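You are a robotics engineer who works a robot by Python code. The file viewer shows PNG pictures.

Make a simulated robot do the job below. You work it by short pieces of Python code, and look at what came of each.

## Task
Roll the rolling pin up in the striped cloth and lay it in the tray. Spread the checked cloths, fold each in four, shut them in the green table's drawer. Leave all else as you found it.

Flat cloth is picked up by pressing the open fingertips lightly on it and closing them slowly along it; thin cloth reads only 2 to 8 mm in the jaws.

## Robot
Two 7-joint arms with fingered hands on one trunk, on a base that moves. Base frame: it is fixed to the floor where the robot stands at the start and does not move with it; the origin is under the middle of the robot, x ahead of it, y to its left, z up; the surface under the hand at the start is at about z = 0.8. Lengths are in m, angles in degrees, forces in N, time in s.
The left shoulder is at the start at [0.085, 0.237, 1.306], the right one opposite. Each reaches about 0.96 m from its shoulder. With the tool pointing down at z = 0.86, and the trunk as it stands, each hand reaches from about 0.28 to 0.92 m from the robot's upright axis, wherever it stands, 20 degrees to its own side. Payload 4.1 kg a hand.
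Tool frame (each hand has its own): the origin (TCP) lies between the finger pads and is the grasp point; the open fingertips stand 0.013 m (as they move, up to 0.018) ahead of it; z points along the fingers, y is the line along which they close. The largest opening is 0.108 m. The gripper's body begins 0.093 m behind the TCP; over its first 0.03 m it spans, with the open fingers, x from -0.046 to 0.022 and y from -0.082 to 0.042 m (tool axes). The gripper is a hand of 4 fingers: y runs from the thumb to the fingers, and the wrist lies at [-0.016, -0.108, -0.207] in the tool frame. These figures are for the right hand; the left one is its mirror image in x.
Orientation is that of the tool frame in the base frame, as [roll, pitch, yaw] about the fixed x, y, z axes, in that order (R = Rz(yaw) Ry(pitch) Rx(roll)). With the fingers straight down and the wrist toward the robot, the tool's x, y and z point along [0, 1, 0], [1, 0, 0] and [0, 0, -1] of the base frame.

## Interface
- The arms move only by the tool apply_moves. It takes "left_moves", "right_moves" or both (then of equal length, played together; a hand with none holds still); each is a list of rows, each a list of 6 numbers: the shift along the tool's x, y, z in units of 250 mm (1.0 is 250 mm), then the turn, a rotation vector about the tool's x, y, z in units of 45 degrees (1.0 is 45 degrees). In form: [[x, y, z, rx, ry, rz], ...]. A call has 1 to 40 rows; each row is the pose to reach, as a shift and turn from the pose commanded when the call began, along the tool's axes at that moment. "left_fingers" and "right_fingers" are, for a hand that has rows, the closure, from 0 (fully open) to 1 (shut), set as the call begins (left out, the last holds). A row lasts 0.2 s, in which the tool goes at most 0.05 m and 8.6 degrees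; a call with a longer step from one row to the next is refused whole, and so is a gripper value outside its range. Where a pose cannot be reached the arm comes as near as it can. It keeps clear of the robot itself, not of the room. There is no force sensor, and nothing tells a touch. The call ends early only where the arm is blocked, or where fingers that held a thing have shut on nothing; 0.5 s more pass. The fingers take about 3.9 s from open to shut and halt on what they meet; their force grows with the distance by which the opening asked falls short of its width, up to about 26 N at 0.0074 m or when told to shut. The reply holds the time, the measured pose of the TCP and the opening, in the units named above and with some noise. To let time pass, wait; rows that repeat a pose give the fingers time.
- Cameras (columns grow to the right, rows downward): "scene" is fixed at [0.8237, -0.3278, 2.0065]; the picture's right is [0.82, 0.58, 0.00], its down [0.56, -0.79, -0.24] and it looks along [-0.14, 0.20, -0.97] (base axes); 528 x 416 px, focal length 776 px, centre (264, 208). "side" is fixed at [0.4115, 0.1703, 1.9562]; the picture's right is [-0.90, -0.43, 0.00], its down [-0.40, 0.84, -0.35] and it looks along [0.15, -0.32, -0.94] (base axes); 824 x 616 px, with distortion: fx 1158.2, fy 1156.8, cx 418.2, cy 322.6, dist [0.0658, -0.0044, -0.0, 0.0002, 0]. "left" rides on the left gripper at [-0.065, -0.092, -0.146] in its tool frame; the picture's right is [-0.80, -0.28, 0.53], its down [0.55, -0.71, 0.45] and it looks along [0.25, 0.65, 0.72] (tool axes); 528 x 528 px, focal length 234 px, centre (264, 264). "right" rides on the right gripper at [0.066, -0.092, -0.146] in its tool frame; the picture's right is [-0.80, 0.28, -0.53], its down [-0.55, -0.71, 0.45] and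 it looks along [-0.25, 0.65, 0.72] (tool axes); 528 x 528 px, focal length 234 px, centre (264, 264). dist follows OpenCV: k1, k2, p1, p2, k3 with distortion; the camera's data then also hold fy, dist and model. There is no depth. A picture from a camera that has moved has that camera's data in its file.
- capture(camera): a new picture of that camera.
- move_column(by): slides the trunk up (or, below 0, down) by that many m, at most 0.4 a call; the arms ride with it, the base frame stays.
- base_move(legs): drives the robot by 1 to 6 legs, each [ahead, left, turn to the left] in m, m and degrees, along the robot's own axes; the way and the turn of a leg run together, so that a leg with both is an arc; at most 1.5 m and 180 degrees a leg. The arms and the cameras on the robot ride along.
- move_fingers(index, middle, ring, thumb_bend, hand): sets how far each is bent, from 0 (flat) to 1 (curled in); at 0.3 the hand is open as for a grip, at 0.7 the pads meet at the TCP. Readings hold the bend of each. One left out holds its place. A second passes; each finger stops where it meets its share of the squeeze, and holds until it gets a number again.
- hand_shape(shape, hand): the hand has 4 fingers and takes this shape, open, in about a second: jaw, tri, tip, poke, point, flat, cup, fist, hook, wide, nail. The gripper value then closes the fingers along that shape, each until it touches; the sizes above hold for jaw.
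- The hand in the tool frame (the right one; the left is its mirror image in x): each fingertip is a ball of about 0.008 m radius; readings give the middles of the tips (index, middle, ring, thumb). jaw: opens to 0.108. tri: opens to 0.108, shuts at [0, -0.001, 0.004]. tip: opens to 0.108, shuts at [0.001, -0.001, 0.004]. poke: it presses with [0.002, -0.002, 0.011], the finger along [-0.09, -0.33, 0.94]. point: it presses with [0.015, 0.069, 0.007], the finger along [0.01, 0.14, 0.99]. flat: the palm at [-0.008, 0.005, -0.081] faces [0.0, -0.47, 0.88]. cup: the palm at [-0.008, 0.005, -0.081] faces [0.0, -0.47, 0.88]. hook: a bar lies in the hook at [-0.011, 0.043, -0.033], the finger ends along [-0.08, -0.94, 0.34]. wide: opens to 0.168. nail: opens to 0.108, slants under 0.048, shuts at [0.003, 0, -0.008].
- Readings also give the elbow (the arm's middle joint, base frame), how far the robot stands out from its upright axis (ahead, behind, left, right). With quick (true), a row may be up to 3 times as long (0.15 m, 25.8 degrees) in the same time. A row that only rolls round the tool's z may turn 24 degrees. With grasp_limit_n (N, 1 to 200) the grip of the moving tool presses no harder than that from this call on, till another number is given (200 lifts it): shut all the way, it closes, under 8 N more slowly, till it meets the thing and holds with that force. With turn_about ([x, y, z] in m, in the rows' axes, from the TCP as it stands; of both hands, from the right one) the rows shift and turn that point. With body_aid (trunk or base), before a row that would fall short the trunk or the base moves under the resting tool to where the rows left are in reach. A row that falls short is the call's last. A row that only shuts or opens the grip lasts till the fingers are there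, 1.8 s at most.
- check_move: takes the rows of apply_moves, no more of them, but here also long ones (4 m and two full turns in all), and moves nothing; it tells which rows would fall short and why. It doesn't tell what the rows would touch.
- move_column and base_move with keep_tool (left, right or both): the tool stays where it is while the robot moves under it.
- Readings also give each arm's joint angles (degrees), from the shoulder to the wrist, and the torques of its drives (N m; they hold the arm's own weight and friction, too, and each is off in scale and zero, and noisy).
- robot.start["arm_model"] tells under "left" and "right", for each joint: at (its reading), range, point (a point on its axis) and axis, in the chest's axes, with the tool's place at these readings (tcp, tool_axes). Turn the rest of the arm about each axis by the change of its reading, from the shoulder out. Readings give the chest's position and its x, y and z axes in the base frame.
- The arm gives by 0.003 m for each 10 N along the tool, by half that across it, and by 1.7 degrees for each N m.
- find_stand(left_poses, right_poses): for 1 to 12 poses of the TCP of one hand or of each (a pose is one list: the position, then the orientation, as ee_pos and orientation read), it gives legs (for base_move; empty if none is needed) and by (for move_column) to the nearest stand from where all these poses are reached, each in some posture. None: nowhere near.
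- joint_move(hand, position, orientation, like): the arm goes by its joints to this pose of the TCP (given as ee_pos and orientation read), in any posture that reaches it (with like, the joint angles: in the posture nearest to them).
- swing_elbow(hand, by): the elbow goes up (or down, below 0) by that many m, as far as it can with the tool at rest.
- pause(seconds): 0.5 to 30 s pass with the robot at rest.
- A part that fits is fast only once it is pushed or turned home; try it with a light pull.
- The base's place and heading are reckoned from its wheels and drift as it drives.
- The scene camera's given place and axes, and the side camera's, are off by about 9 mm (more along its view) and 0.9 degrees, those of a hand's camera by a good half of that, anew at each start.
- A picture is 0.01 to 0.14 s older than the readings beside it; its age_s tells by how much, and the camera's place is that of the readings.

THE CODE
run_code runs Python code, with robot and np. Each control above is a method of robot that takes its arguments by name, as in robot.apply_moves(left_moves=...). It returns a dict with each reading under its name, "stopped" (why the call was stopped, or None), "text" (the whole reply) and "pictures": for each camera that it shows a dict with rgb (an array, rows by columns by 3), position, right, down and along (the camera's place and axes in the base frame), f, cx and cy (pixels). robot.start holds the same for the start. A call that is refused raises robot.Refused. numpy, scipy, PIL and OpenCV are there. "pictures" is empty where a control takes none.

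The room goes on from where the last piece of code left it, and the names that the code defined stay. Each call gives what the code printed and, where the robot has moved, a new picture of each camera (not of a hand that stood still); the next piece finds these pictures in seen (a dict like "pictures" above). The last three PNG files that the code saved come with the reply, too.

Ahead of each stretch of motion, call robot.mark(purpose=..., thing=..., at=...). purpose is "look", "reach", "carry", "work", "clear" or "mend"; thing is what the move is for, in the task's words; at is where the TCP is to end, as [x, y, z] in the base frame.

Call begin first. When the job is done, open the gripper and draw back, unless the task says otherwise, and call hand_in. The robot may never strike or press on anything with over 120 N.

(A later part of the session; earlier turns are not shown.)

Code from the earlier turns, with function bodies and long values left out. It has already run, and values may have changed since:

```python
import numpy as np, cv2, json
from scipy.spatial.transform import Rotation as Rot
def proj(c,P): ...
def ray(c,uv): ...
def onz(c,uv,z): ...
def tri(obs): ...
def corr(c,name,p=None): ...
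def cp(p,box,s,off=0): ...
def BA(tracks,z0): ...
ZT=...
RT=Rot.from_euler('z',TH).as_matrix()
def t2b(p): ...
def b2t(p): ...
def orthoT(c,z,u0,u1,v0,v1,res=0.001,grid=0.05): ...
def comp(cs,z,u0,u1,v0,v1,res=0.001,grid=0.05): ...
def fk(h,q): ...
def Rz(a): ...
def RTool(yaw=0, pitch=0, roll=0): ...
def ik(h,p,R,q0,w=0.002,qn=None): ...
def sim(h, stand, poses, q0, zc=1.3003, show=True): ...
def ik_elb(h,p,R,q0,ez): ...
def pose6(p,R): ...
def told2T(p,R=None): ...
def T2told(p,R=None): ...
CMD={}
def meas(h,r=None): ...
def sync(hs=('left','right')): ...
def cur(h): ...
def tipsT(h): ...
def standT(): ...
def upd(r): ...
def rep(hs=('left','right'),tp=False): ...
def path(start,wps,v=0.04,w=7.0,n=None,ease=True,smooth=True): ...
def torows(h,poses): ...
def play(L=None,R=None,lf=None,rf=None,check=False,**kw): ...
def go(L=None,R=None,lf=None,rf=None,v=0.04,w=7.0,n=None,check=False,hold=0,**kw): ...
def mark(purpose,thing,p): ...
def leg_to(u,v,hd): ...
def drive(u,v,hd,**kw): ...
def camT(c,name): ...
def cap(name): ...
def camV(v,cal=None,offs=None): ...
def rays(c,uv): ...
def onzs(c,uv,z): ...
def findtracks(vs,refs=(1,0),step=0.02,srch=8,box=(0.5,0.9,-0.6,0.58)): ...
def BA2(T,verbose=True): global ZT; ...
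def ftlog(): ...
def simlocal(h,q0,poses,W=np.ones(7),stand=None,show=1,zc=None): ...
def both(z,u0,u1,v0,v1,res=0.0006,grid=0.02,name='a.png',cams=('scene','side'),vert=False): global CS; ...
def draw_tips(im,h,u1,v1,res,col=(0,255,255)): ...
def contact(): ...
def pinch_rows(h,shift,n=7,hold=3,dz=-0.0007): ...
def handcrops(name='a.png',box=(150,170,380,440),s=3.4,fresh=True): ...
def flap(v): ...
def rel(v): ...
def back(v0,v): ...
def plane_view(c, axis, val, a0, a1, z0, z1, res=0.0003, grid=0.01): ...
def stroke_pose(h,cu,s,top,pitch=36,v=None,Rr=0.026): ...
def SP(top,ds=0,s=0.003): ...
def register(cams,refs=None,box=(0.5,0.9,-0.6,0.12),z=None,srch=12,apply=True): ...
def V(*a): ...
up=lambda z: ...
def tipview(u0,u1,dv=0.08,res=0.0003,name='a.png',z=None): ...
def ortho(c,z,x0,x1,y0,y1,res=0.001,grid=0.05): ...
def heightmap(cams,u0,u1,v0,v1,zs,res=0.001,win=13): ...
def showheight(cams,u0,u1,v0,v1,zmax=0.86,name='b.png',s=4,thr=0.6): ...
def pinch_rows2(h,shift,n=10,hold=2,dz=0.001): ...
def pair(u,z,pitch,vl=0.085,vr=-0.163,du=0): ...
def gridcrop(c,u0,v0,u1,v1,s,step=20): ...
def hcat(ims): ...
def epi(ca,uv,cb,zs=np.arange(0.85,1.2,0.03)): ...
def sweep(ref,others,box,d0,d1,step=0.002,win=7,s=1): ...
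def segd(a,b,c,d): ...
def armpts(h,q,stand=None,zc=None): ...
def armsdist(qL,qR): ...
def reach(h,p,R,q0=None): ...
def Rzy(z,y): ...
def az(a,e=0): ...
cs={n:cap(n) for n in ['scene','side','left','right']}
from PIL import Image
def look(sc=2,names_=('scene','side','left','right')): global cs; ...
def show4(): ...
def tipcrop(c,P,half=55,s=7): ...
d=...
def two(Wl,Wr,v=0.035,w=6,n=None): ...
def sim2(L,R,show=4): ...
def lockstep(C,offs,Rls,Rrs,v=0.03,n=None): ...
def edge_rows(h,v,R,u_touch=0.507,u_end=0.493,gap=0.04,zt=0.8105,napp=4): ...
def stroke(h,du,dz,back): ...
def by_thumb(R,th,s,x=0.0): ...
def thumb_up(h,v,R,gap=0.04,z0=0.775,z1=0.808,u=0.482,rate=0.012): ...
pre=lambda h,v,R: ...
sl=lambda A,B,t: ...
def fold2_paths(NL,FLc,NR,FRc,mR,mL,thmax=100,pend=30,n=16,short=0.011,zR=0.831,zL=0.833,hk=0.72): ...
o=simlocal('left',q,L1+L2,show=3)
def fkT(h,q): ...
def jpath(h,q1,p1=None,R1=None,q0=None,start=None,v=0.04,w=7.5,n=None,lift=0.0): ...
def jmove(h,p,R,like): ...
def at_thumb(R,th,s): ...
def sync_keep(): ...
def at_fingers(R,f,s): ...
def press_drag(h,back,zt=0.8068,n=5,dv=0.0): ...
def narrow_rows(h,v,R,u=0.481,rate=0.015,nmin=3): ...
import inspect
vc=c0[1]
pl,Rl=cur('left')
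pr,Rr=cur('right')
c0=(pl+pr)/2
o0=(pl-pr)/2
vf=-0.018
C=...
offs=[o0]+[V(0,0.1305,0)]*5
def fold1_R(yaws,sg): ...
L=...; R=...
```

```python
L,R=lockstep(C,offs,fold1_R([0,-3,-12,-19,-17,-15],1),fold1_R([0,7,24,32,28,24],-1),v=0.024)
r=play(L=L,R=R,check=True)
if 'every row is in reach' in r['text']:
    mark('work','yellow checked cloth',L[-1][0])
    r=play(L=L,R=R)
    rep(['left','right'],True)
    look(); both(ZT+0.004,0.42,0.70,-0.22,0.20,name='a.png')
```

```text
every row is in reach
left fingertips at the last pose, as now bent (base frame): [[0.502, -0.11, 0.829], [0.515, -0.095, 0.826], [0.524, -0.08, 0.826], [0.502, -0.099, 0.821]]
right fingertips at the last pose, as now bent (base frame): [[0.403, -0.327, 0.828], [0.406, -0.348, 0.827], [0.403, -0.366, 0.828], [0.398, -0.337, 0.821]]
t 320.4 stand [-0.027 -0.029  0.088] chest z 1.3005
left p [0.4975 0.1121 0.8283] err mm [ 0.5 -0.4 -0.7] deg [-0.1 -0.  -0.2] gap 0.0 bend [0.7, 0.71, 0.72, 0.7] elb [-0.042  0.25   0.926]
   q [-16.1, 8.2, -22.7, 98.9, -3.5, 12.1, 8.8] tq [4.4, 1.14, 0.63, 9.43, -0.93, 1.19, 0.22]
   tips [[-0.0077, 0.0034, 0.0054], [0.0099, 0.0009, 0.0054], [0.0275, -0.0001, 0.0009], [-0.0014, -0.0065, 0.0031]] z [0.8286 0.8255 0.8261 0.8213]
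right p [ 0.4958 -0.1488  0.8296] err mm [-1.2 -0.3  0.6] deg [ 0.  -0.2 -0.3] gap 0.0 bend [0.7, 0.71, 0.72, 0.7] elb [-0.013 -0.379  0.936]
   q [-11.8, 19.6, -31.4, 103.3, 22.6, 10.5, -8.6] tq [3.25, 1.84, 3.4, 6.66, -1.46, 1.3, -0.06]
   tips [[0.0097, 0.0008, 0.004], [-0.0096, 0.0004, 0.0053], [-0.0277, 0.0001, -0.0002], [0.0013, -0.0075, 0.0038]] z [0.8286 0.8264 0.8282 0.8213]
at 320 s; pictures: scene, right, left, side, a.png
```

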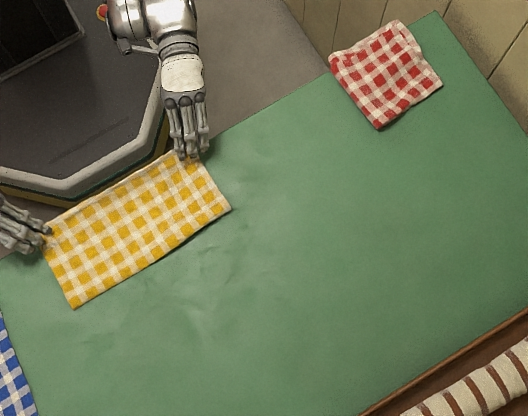

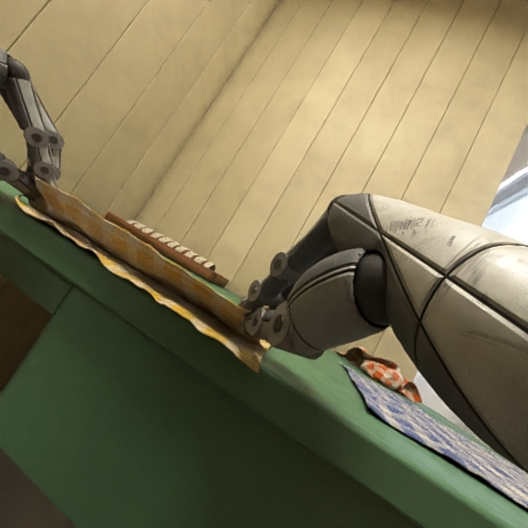

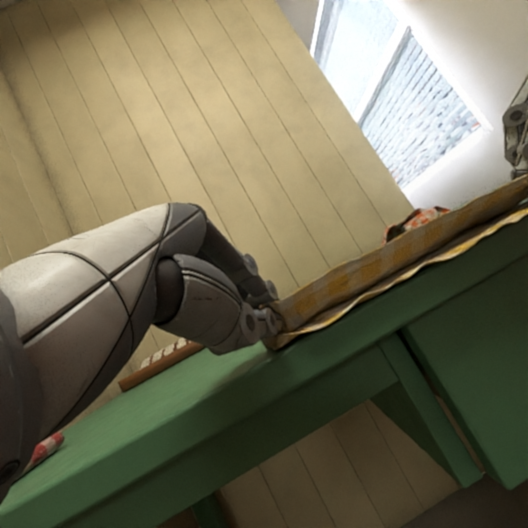

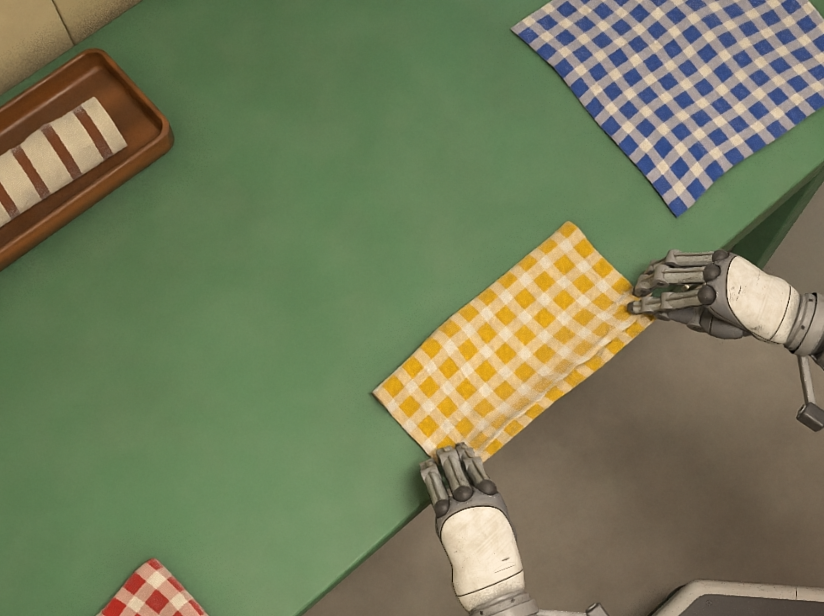

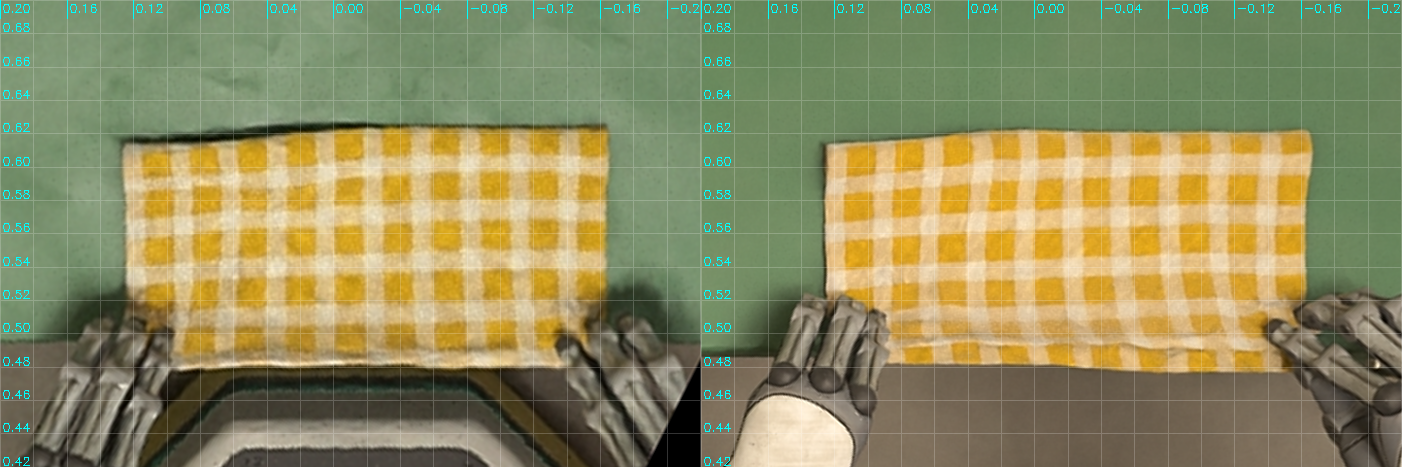

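```python
pl,Rl=cur('left'); pr,Rr=cur('right')
def rel_rows(p,R,d=(-0.025,0,0.008)):
    d=np.array(d)
    return [(p+up(0.001),R),(p+up(0.003),R),(p+V(d[0]*0.15,d[1]*0.15,0.005),R),(p+V(d[0]*0.45,d[1]*0.45,d[2]*0.85),R),(p+V(d[0]*0.8,d[1]*0.8,d[2]),R),(p+d,R)]
L=rel_rows(pl,Rl); R=rel_rows(pr,Rr)
mark('clear','yellow checked cloth',L[-1][0])
r=play(L=L,R=R,lf=0.63,rf=0.63,grasp_limit_n=12)
rep(['left','right'],True)
look(); both(ZT+0.004,0.42,0.70,-0.22,0.20,name='a.png')
```

```text
t 322.1 stand [-0.027 -0.029  0.088] chest z 1.3005
left p [0.4719 0.1125 0.8365] err mm [-0.1  0.  -0.5] deg [-0.1 -0.  -0.2] gap 0.0396 bend [0.55, 0.55, 0.56, 0.55] elb [-0.067  0.252  0.933]
   q [-19.8, 8.8, -23.5, 102.9, -4.5, 11.6, 8.9] tq [3.31, 0.29, 0.91, 9.66, -0.93, 1.15, 0.13]
   tips [[-0.009, 0.0275, 0.0048], [0.01, 0.0278, 0.0034], [0.0277, 0.0273, -0.0003], [0.0022, -0.0291, 0.0033]] z [0.8572 0.8571 0.8577 0.8104]
right p [ 0.4712 -0.1483  0.8375] err mm [-0.8  0.2  0.5] deg [-0.1 -0.2 -0.3] gap 0.0386 bend [0.55, 0.55, 0.55, 0.56] elb [-0.038 -0.38   0.941]
   q [-15.3, 19.9, -31.5, 107.1, 21.3, 9.8, -8.9] tq [2.7, 1.63, 2.06, 6.67, -1.27, 1.5, -0.08]
   tips [[0.0082, 0.028, 0.0052], [-0.0092, 0.0275, 0.004], [-0.0284, 0.0282, 0.0001], [-0.0017, -0.029, 0.0024]] z [0.8583 0.8576 0.8593 0.812 ]
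at 322 s; pictures: scene, right, left, side, a.png
```

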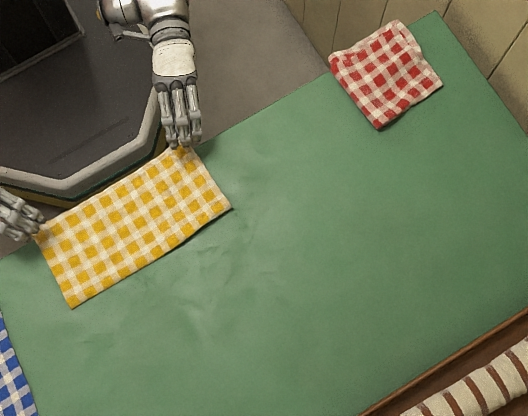

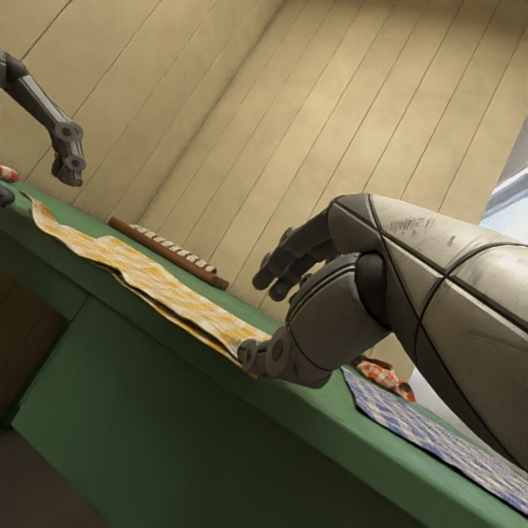

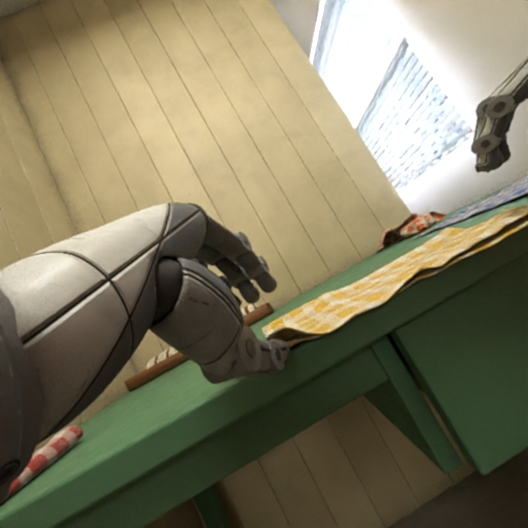

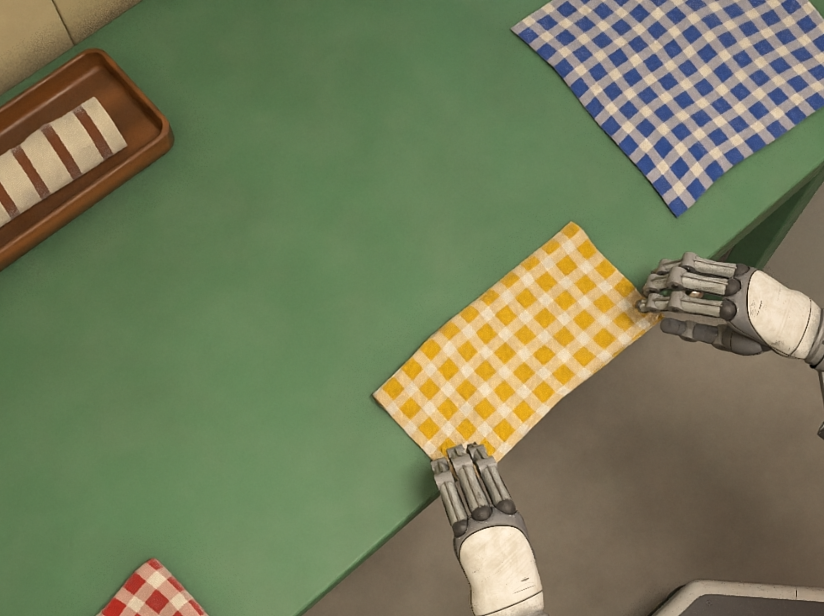

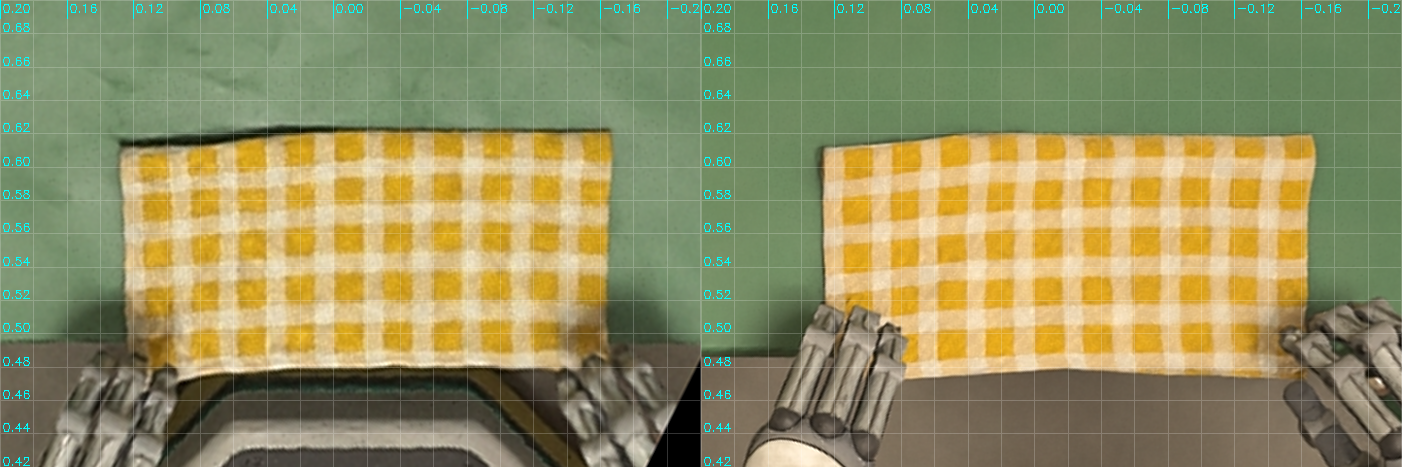

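```python
GL=RTool(-14,60,-3)
pl,Rl=cur('left'); pr,Rr=cur('right')
pa=at_fingers(GL,V(0.535,0.098,0.820),0.048)
La=path(cur('left'),[(V(0.462,0.110,0.818),sl(Rl,GL,.4)),(V(0.476,0.106,0.795),GL),(pa,GL)],n=8)
dz=0.8066-0.820; b=pa+up(dz)
w=np.ones(7); w[0]=0.6; w[-1]=0.5; t=np.cumsum(w)/w.sum()
Lb=[(pa+up(dz*0.6),GL),(b,GL),(b,GL)]+[(b+V(-0.034*x,0,0),GL) for x in t]
L=La+Lb
PR=RTool(94,0.7)
R=path(cur('right'),[(V(0.465,-0.148,0.87),sl(Rr,PR,0.15)),(V(0.51,-0.09,0.90),sl(Rr,PR,0.55)),(V(0.575,0.02,0.885),PR)],n=len(L))
sim2(L,R,show=3)
r=play(L=L,R=R,check=True)
for k in range(0,8):
    s=min(0.048,0.028+0.014*max(0,0.2*(k+1)-0.1)); p,Rm=L[k]
    print(k,np.round(p+Rm[:,1]*s+Rm[:,2]*0.004,3),np.round(p-Rm[:,1]*s+Rm[:,2]*0.003,3))
```

```text
0 [0.467 0.112 0.832] err 0.000 [-21   8 -23 102  -5  13   8] elb [-0.071  0.246  0.933]
3 [0.473 0.106 0.798] err 0.000 [-19   3 -21  93  -4  23   3] elb [-0.06   0.216  0.928]
6 [0.504 0.105 0.781] err 0.000 [-14   2 -20  86  -2  25   2] elb [-0.025  0.212  0.921]
9 [0.508 0.105 0.767] err 0.000 [-13   2 -20  82  -2  27   1] elb [-0.015  0.211  0.92 ]
12 [0.499 0.105 0.767] err 0.000 [-14   2 -20  83  -2  27   1] elb [-0.024  0.211  0.921]
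15 [0.483 0.105 0.767] err 0.000 [-16   2 -21  84  -2  28   1] elb [-0.039  0.212  0.924]
17 [0.474 0.105 0.767] err 0.000 [-17   2 -21  85  -3  28   1] elb [-0.047  0.212  0.925]
0 [ 0.469 -0.148  0.846] err 0.000 [-15  22 -32 109  21   6  -8] elb [-0.034 -0.395  0.945]
3 [ 0.467 -0.145  0.877] err 0.000 [ -8  34 -36 119  22  -8  -3] elb [ 0.011 -0.466  0.972]
6 [ 0.487 -0.12   0.894] err 0.000 [  7  43 -44 121  28 -20   0] elb [ 0.108 -0.51   1.009]
9 [ 0.513 -0.086  0.9  ] err 0.000 [ 26  47 -56 118  41 -27  -1] elb [ 0.219 -0.517  1.064]
12 [ 0.537 -0.047  0.898] err 0.000 [ 46  45 -69 111  61 -33 -10] elb [ 0.318 -0.483  1.126]
15 [0.564 0.    0.89 ] err 0.000 [ 61  35 -75  96  83 -41 -25] elb [ 0.39  -0.403  1.171]
17 [0.575 0.02  0.885] err 0.000 [ 64  30 -76  88  90 -47 -32] elb [ 0.407 -0.361  1.178]
min arm dist 0.224
every row is in reach
left fingertips at the last pose, as now bent (base frame): [[0.488, -0.114, 0.788], [0.501, -0.1, 0.789], [0.51, -0.084, 0.79], [0.473, -0.088, 0.74]]
right fingertips at the last pose, as now bent (base frame): [[0.54, -0.185, 0.881], [0.556, -0.191, 0.882], [0.574, -0.197, 0.886], [0.531, -0.241, 0.882]]
0 [0.486 0.106 0.854] [0.454 0.115 0.806]
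1 [0.482 0.105 0.845] [0.448 0.114 0.791]
2 [0.486 0.103 0.836] [0.45  0.112 0.777]
3 [0.495 0.101 0.829] [0.457 0.11  0.764]
4 [0.506 0.1   0.823] [0.466 0.11  0.753]
5 [0.519 0.099 0.82 ] [0.476 0.11  0.745]
6 [0.53  0.098 0.819] [0.484 0.11  0.74 ]
7 [0.535 0.098 0.82 ] [0.488 0.11  0.737]
at 322 s; pictures: scene, side
```

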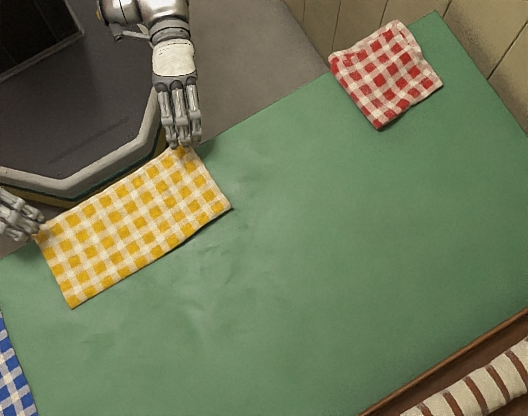

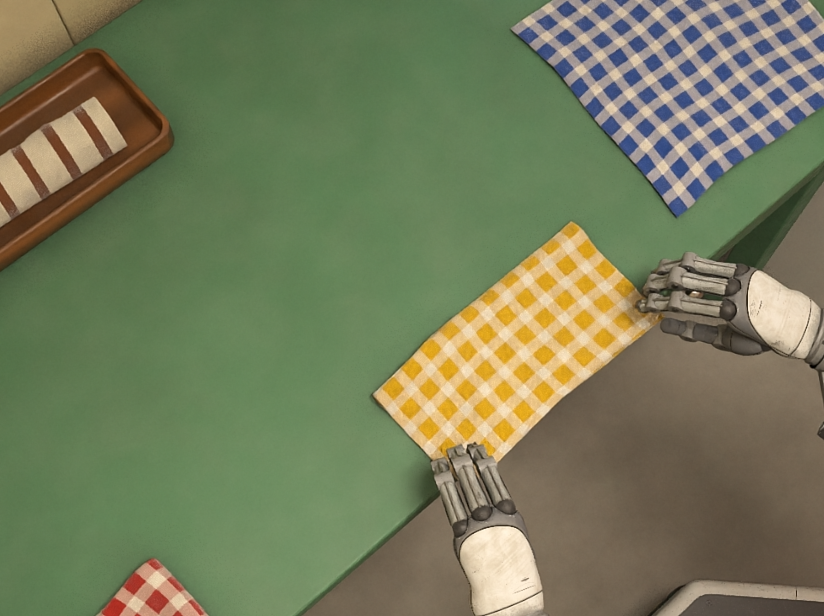

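```python
pa=at_fingers(GL,V(0.535,0.098,0.824),0.048)
La=path(cur('left'),[(V(0.462,0.110,0.820),sl(Rl,GL,.4)),(V(0.478,0.106,0.801),GL),(pa,GL)],n=8)
dz=0.8068-0.824; b=pa+up(dz)
Lb=[(pa+up(dz*0.6),GL),(b,GL),(b,GL)]+[(b+V(-0.033*x,0,0),GL) for x in t]
L=La+Lb
mark('work','yellow checked cloth',L[-1][0])
r=play(L=L,R=R,lf=0.26,rf=0.667)
rep(['left','right'],True)
look(); both(ZT+0.004,0.42,0.70,-0.22,0.20,name='a.png')
Image.fromarray(cs['left']['rgb'][220:480,180:528]).resize((1392,1040),Image.LANCZOS).save('b.png')
```

```text
Traceback (most recent call last):
  File "code151", line 7, in <module>
    r=play(L=L,R=R,lf=0.26,rf=0.667)
  File "code8", line 67, in play
    if r['stopped'] or np.linalg.norm(CMD[h][0]-meas(h)[0])>0.012:
                                                ~~~~^^^
  File "code8", line 14, in meas
    return np.array(r[h+'_ee_pos']),Rm(r[h+'_orientation'])
                                    ~~^^^^^^^^^^^^^^^^^^^^^
TypeError: 'numpy.ndarray' object is not callable
at 326 s; pictures: scene, right, left, side
```

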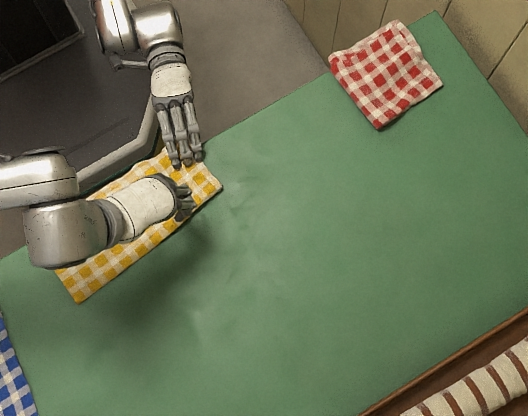

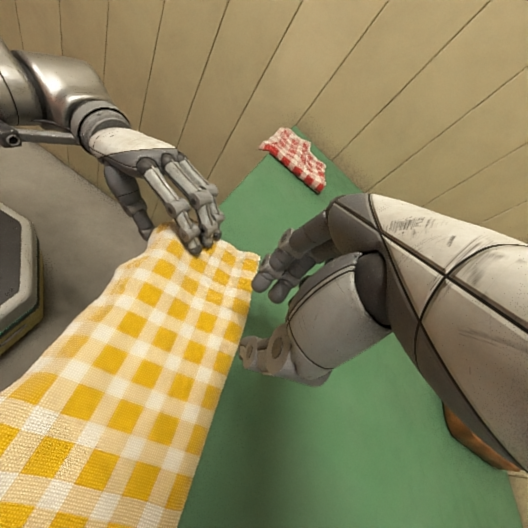

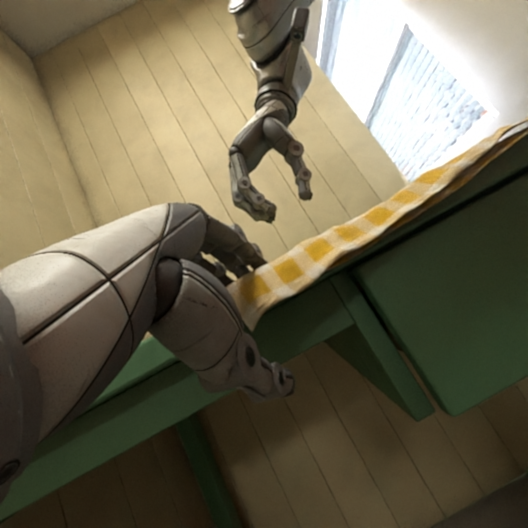

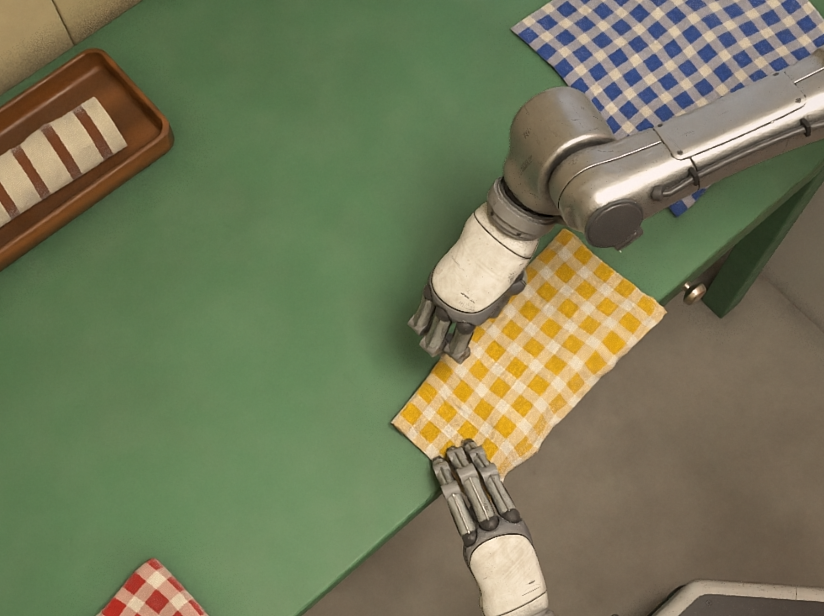

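```python
def Rm(rpy): return Rot.from_euler('xyz',rpy,degrees=True).as_matrix()
CMD['left']=T2told(*L[-1]); CMD['right']=T2told(*R[-1])
import types
FUNCS={k:v for k,v in globals().items() if isinstance(v,types.FunctionType)}
print(sorted(FUNCS))
rep(['left','right'],True)
look(); both(ZT+0.004,0.42,0.70,-0.22,0.20,name='a.png')
Image.fromarray(cs['left']['rgb'][200:420,190:490]).resize((1200,880),Image.LANCZOS).save('b.png')
Image.fromarray(cs['right']['rgb'][170:390,30:330]).resize((1200,880),Image.LANCZOS).save('c.png')
```

```text
['BA', 'BA2', 'RTool', 'Rm', 'Rz', 'Rzy', 'SP', 'T2told', 'V', 'armpts', 'armsdist', 'at_fingers', 'at_thumb', 'az', 'b2t', 'back', 'both', 'by_thumb', 'camR', 'camT', 'camV', 'cap', 'comp', 'contact', 'corr', 'cp', 'crop', 'cropat', 'cur', 'draw_tips', 'drive', 'edge_rows', 'epi', 'f', 'findtracks', 'fk', 'fkT', 'flap', 'fold1_R', 'fold2_paths', 'ftlog', 'go', 'gray', 'gridcrop', 'handcrops', 'hcat', 'heightmap', 'ik', 'ik_elb', 'jmove', 'jpath', 'least_squares', 'leg_to', 'lockstep', 'look', 'mark', 'mark_pts', 'match', 'meas', 'narrow_rows', 'onz', 'onzs', 'ortho', 'orthoT', 'pair', 'patch', 'path', 'pinch_rows', 'pinch_rows2', 'plane_view', 'play', 'pose6', 'pre', 'press_drag', 'proj', 'px', 'ray', 'rays', 'reach', 'register', 'rel', 'rel_rows', 'rep', 'save', 'segd', 'show4', 'showheight', 'sim', 'sim2', 'simlocal', 'sl', 'standT', 'stroke', 'stroke_pose', 'sweep', 'sync', 'sync_keep', 't2b', 'thumb_up', 'tipcrop', 'tips', 'tipsT', 'tipview', 'told2T', 'torows', 'tri', 'two', 'up', 'upd']
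t 326.5 stand [-0.027 -0.029  0.088] chest z 1.3006
left p [0.4769 0.1044 0.7688] err mm [ 1.5 -0.4  1.6] deg [-0.4 -0.5  0. ] gap 0.0814 bend [0.4, 0.4, 0.4, 0.39] elb [-0.045  0.212  0.925]
   q [-17.0, 2.3, -21.0, 85.0, -2.4, 29.0, 1.0] tq [0.59, -1.05, -0.18, 4.81, -0.71, -0.17, 0.08]
   tips [[-0.0088, 0.048, 0.0036], [0.0095, 0.0477, 0.0035], [0.028, 0.048, -0.0002], [0.0053, -0.0482, 0.0037]] z [0.8091 0.8083 0.8098 0.7248]
right p [0.574  0.0198 0.8861] err mm [-1.  -0.2  1.1] deg [ 0.1 -0.3 -0.1] gap 0.035 bend [0.56, 0.56, 0.57, 0.57] elb [ 0.404 -0.365  1.169]
   q [62.8, 30.0, -73.9, 89.5, 87.0, -48.0, -31.1] tq [16.14, 4.0, 9.73, 2.72, -0.94, 0.79, -0.04]
   tips [[0.008, 0.0262, 0.006], [-0.009, 0.0255, 0.0033], [-0.0286, 0.0254, 0.0004], [-0.0022, -0.0259, 0.0019]] z [0.8804 0.8832 0.8862 0.8839]
at 326 s; pictures: a.png, b.png, c.png
```

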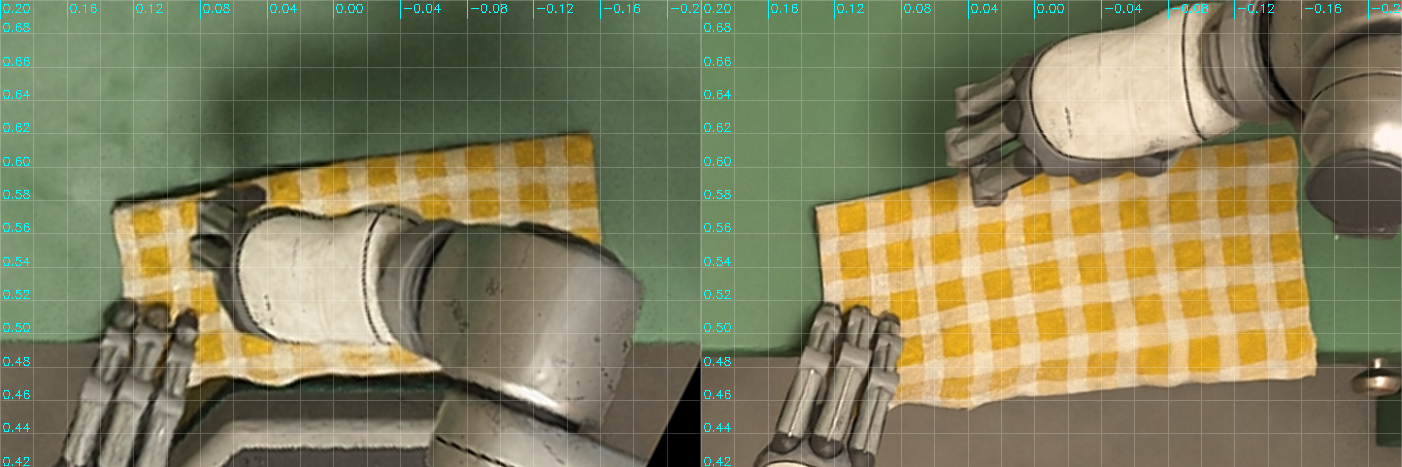

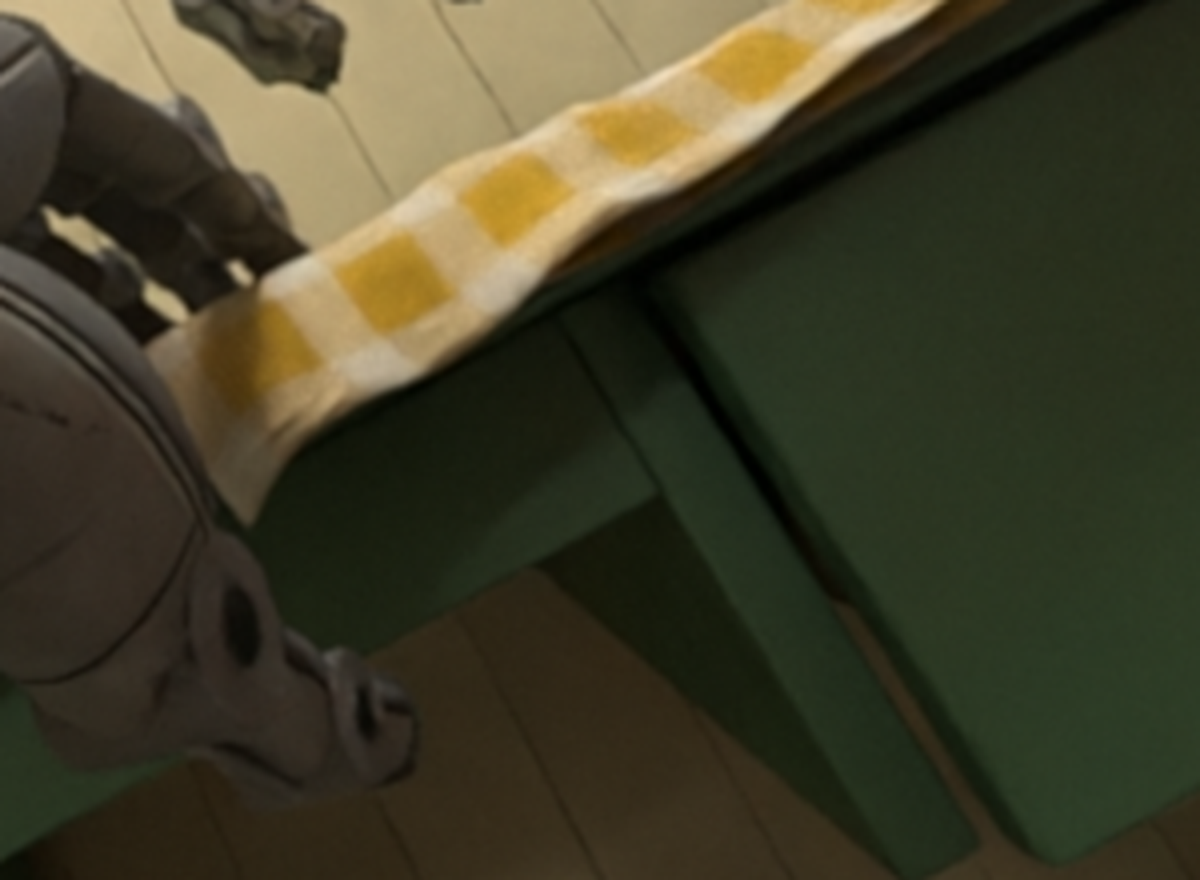

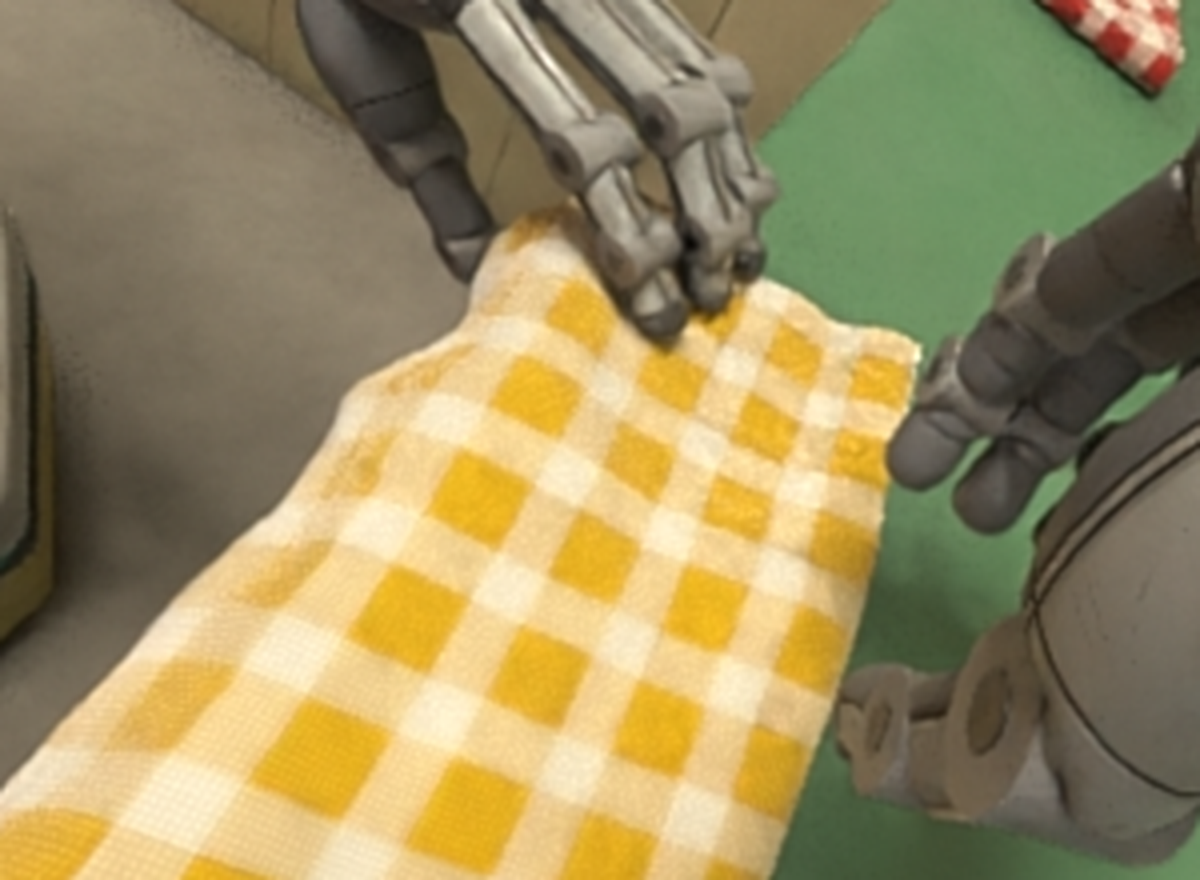

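```python
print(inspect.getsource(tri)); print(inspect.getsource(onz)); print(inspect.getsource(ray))
for px_,uvs in [((285,296),(0.456,0.088)),((316,279),(0.458,0.058)),((350,253),(0.457,0.035))]:
    s_=proj(cs['side'],V(uvs[0],uvs[1],ZT+0.004))[0]
    try: print(tri(cs['left'],px_,cs['side'],s_))
    except Exception as e: print(e); break
o,d=ray(cs['left'],(252.5,331)); print(o,d)
for u in (0.46,0.47,0.48): print(o+d*(u-o[0])/d[0])
Image.fromarray(plane_view(cs['left'],'u',0.468,-0.02,0.16,0.72,0.85,res=0.0002)).save('a.png')
```

```text
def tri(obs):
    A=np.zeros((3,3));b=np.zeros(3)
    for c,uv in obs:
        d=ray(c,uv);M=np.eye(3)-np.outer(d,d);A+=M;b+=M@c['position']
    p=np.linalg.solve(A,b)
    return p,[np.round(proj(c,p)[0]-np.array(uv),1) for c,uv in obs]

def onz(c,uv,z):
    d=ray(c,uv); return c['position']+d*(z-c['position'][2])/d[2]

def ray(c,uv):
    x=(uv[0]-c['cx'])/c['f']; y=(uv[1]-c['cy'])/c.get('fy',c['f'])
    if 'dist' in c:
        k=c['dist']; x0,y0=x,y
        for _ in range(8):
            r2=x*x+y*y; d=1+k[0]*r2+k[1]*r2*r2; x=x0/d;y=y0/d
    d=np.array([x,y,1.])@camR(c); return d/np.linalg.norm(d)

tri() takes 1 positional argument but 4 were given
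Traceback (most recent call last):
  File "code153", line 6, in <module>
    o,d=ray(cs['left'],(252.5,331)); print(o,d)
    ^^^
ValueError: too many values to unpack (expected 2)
at 326 s; pictures: none, as the robot has not moved
```

```python
for px_,uvs in [((285,296),(0.456,0.088)),((316,279),(0.458,0.058)),((350,253),(0.457,0.035))]:
    s_=proj(cs['side'],V(uvs[0],uvs[1],ZT+0.004))[0]
    print(tri([(cs['left'],px_),(cs['side'],s_)]))
o=cs['left']['position']; d=ray(cs['left'],(252.5,331)); print(o,d)
for u in (0.46,0.47,0.48): print(o+d*(u-o[0])/d[0])
Image.fromarray(plane_view(cs['left'],'u',0.468,-0.02,0.16,0.72,0.85,res=0.0002)).save('a.png')
```

```text
(array([0.4605, 0.0828, 0.7723]), [array([ 2.1, -1.8]), array([-1.4,  1.3])])
(array([0.4632, 0.0545, 0.7729]), [array([ 4.6, -4. ]), array([-3.6,  2.3])])
(array([0.4612, 0.0278, 0.7764]), [array([ 0.6, -0.5]), array([-0.5,  0.3])])
[0.2912 0.0889 0.763 ] [ 0.9868  0.1617 -0.0078]
[0.46   0.1165 0.7616]
[0.47   0.1182 0.7615]
[0.48   0.1198 0.7615]
at 326 s; pictures: a.png
```

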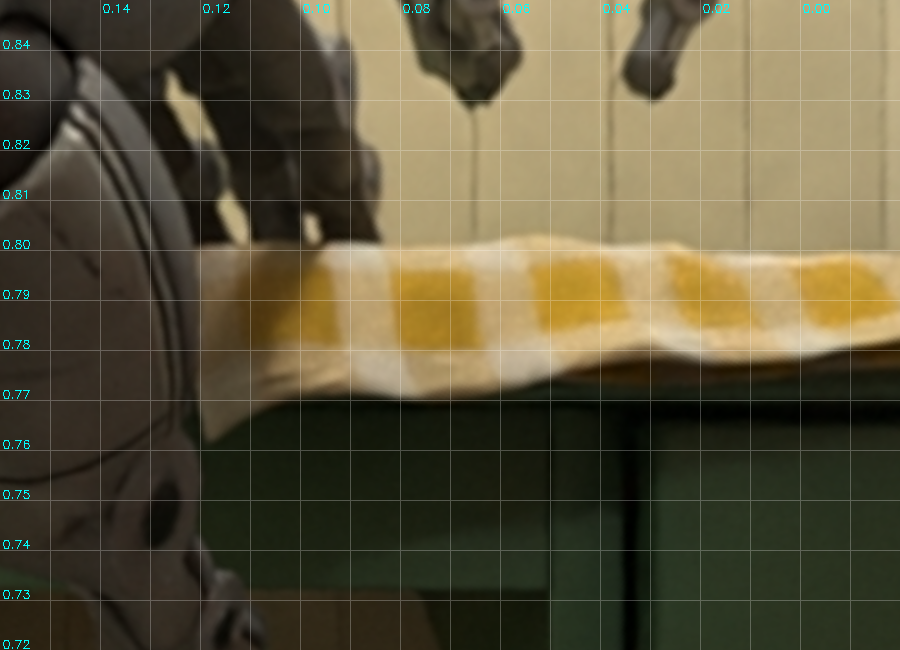

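```python
PR=RTool(100,0.7)
TH=[(0.466,0.746,0.042),(0.480,0.751,0.039),(0.482,0.758,0.036),(0.482,0.764,0.033),(0.481,0.770,0.030),(0.479,0.775,0.028),(0.479,0.775,0.028)]
L=[(by_thumb(GL,V(u,0.103,z),s),GL) for u,z,s in TH]
pinchR=V(0.5668,0.095,0.8128)
R=path(cur('right'),[(V(0.572,0.07,0.865),PR),(pinchR+up(0.018),PR)],n=len(L))
sim2(L,R,show=3)
r=play(L=L,R=R,check=True)
if 'every row is in reach' in r['text']:
    mark('reach','yellow checked cloth',L[-1][0])
    r=play(L=L,R=R,lf=0.63)
    rep(['left','right'],True)
    look(); both(ZT+0.004,0.42,0.70,-0.22,0.20,name='a.png')
    Image.fromarray(cs['left']['rgb'][200:420,190:490]).resize((1200,880),Image.LANCZOS).save('b.png')
    Image.fromarray(cs['right']['rgb'][200:420,30:330]).resize((1200,880),Image.LANCZOS).save('c.png')
```

```text
Traceback (most recent call last):
  File "code155", line 6, in <module>
    sim2(L,R,show=3)
    ~~~~^^^^^^^^^^^^
  File "code88", line 5, in sim2
    oL=simlocal('left',LAST['left_joint angles'],L,show=show) if L is not None else None
       ~~~~~~~~^^^^^^^^^^^^^^^^^^^^^^^^^^^^^^^^^^^^^^^^^^^^^^
  File "code11", line 7, in simlocal
    stand=standT() if stand is None else stand; zc=LAST['chest position'][2] if zc is None else zc
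          ~~~~~~^^
  File "code8", line 21, in standT
    x,y,a=LAST['robot x, y, heading']; p=told2T(np.array([x,y,0.])); return np.array([p[0],p[1],a-np.degrees(TH)+OFF[2]])
                                                                            ~~~~~~~~^^^^^^^^^^^^^^^^^^^^^^^^^^^^^^^^^^^^^
ValueError: setting an array element with a sequence. The requested array has an inhomogeneous shape after 1 dimensions. The detected shape was (3,) + inhomogeneous part.
at 326 s; pictures: none, as the robot has not moved
```

```python
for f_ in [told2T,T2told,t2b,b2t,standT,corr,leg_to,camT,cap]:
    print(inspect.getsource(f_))
used=set()
for k,f_ in FUNCS.items():
    used|=set(f_.__code__.co_names)
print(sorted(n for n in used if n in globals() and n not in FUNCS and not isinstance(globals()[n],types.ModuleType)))
```

```text
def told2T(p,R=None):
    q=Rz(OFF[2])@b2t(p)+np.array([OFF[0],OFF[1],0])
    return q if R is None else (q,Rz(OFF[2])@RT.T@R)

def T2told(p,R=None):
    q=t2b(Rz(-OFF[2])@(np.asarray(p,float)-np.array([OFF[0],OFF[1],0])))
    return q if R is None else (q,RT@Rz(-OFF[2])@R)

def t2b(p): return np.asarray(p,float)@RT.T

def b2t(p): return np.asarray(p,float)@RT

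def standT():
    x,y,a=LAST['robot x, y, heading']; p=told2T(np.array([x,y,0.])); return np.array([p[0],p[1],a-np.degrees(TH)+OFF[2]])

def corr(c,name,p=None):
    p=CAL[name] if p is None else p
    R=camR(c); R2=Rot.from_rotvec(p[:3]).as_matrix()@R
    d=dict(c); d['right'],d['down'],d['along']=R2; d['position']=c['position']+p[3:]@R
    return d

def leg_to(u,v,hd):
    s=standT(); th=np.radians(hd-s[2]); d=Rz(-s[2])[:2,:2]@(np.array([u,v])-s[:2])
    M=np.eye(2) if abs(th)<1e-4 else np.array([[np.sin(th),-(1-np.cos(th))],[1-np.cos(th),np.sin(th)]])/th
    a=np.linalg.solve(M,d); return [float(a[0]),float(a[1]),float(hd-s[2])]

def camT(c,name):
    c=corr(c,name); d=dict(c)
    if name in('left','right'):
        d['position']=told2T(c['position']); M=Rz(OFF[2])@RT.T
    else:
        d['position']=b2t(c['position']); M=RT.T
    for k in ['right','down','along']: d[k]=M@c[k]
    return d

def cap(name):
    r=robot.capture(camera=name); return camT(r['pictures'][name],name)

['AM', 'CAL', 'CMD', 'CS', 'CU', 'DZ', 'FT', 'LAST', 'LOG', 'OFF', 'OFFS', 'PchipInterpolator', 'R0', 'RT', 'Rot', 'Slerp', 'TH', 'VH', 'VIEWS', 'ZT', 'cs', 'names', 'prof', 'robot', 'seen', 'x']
at 326 s; pictures: none, as the robot has not moved
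```

```python
TH=float(np.arctan2(RT[1,0],RT[0,0])); print(np.degrees(TH),standT())
KEEP={k:globals()[k] for k in ['AM','CAL','DZ','R0','RT','TH','ZT','VH','names']}
THB=[(0.466,0.746,0.042),(0.480,0.751,0.039),(0.482,0.758,0.036),(0.482,0.764,0.033),(0.481,0.770,0.030),(0.479,0.775,0.028),(0.479,0.775,0.028)]
L=[(by_thumb(GL,V(u,0.103,z),s),GL) for u,z,s in THB]
pinchR=V(0.5668,0.095,0.8128)
R=path(cur('right'),[(V(0.572,0.07,0.865),PR),(pinchR+up(0.018),PR)],n=len(L))
sim2(L,R,show=3)
r=play(L=L,R=R,check=True)
if 'every row is in reach' in r['text'] and abs(standT()[2]-0.088)<0.01:
    mark('reach','yellow checked cloth',L[-1][0])
    r=play(L=L,R=R,lf=0.63)
    rep(['left','right'],True)
    look(); both(ZT+0.004,0.42,0.70,-0.22,0.20,name='a.png')
    Image.fromarray(cs['left']['rgb'][200:420,190:490]).resize((1200,880),Image.LANCZOS).save('b.png')
    Image.fromarray(cs['right']['rgb'][200:420,30:330]).resize((1200,880),Image.LANCZOS).save('c.png')
```

```text
-23.137454931029758 [-0.0274 -0.0291  0.0879]
0 [0.484 0.099 0.784] err 0.000 [-17   2 -21  88  -3  25   1] elb [-0.045  0.207  0.925]
3 [0.496 0.1   0.794] err 0.000 [-16   2 -20  89  -3  23   2] elb [-0.038  0.208  0.923]
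6 [0.49  0.1   0.801] err 0.000 [-17   2 -21  91  -4  22   2] elb [-0.045  0.209  0.925]
0 [0.575 0.029 0.883] err 0.000 [ 63  28 -74  87  89 -49 -34] elb [ 0.406 -0.352  1.168]
3 [0.571 0.075 0.861] err 0.000 [ 64  20 -74  77  92 -50 -41] elb [ 0.41  -0.299  1.155]
6 [0.567 0.095 0.831] err 0.000 [ 63  15 -75  72  91 -49 -43] elb [ 0.403 -0.273  1.139]
min arm dist 0.132
every row is in reach
left fingertips at the last pose, as now bent (base frame): [[0.509, -0.131, 0.84], [0.522, -0.116, 0.84], [0.53, -0.1, 0.841], [0.48, -0.091, 0.757]]
right fingertips at the last pose, as now bent (base frame): [[0.559, -0.115, 0.826], [0.576, -0.119, 0.827], [0.594, -0.124, 0.831], [0.557, -0.168, 0.828]]
t 328.4 stand [-0.027 -0.029  0.088] chest z 1.3005
left p [0.4907 0.101  0.8007] err mm [ 0.6  0.6 -0. ] deg [-0.3 -0.1 -0.1] gap 0.0419 bend [0.57, 0.51, 0.56, 0.55] elb [-0.045  0.21   0.925]
   q [-17.1, 2.0, -20.9, 91.1, -3.8, 22.5, 2.1] tq [3.87, -1.24, 0.18, 9.41, -0.91, 1.45, 0.05]
   tips [[-0.0094, 0.0252, 0.0039], [0.0103, 0.0328, 0.0036], [0.0284, 0.0272, -0.0007], [0.0016, -0.0264, 0.0031]] z [0.8209 0.827  0.8237 0.7762]
right p [0.5664 0.0945 0.831 ] err mm [-0.4 -0.5  0.2] deg [-0.3 -0.2 -0.4] gap 0.035 bend [0.56, 0.56, 0.57, 0.57] elb [ 0.404 -0.277  1.136]
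   q [62.2, 16.0, -74.8, 73.6, 88.7, -48.6, -41.3] tq [16.13, 2.36, 8.25, 2.9, -0.77, 0.75, -0.07]
   tips [[0.008, 0.0262, 0.006], [-0.009, 0.0255, 0.0033], [-0.0286, 0.0254, 0.0004], [-0.0022, -0.0259, 0.0019]] z [0.8252 0.8279 0.8309 0.8289]
at 328 s; pictures: scene, right, left, side, a.png, b.png, c.png
```

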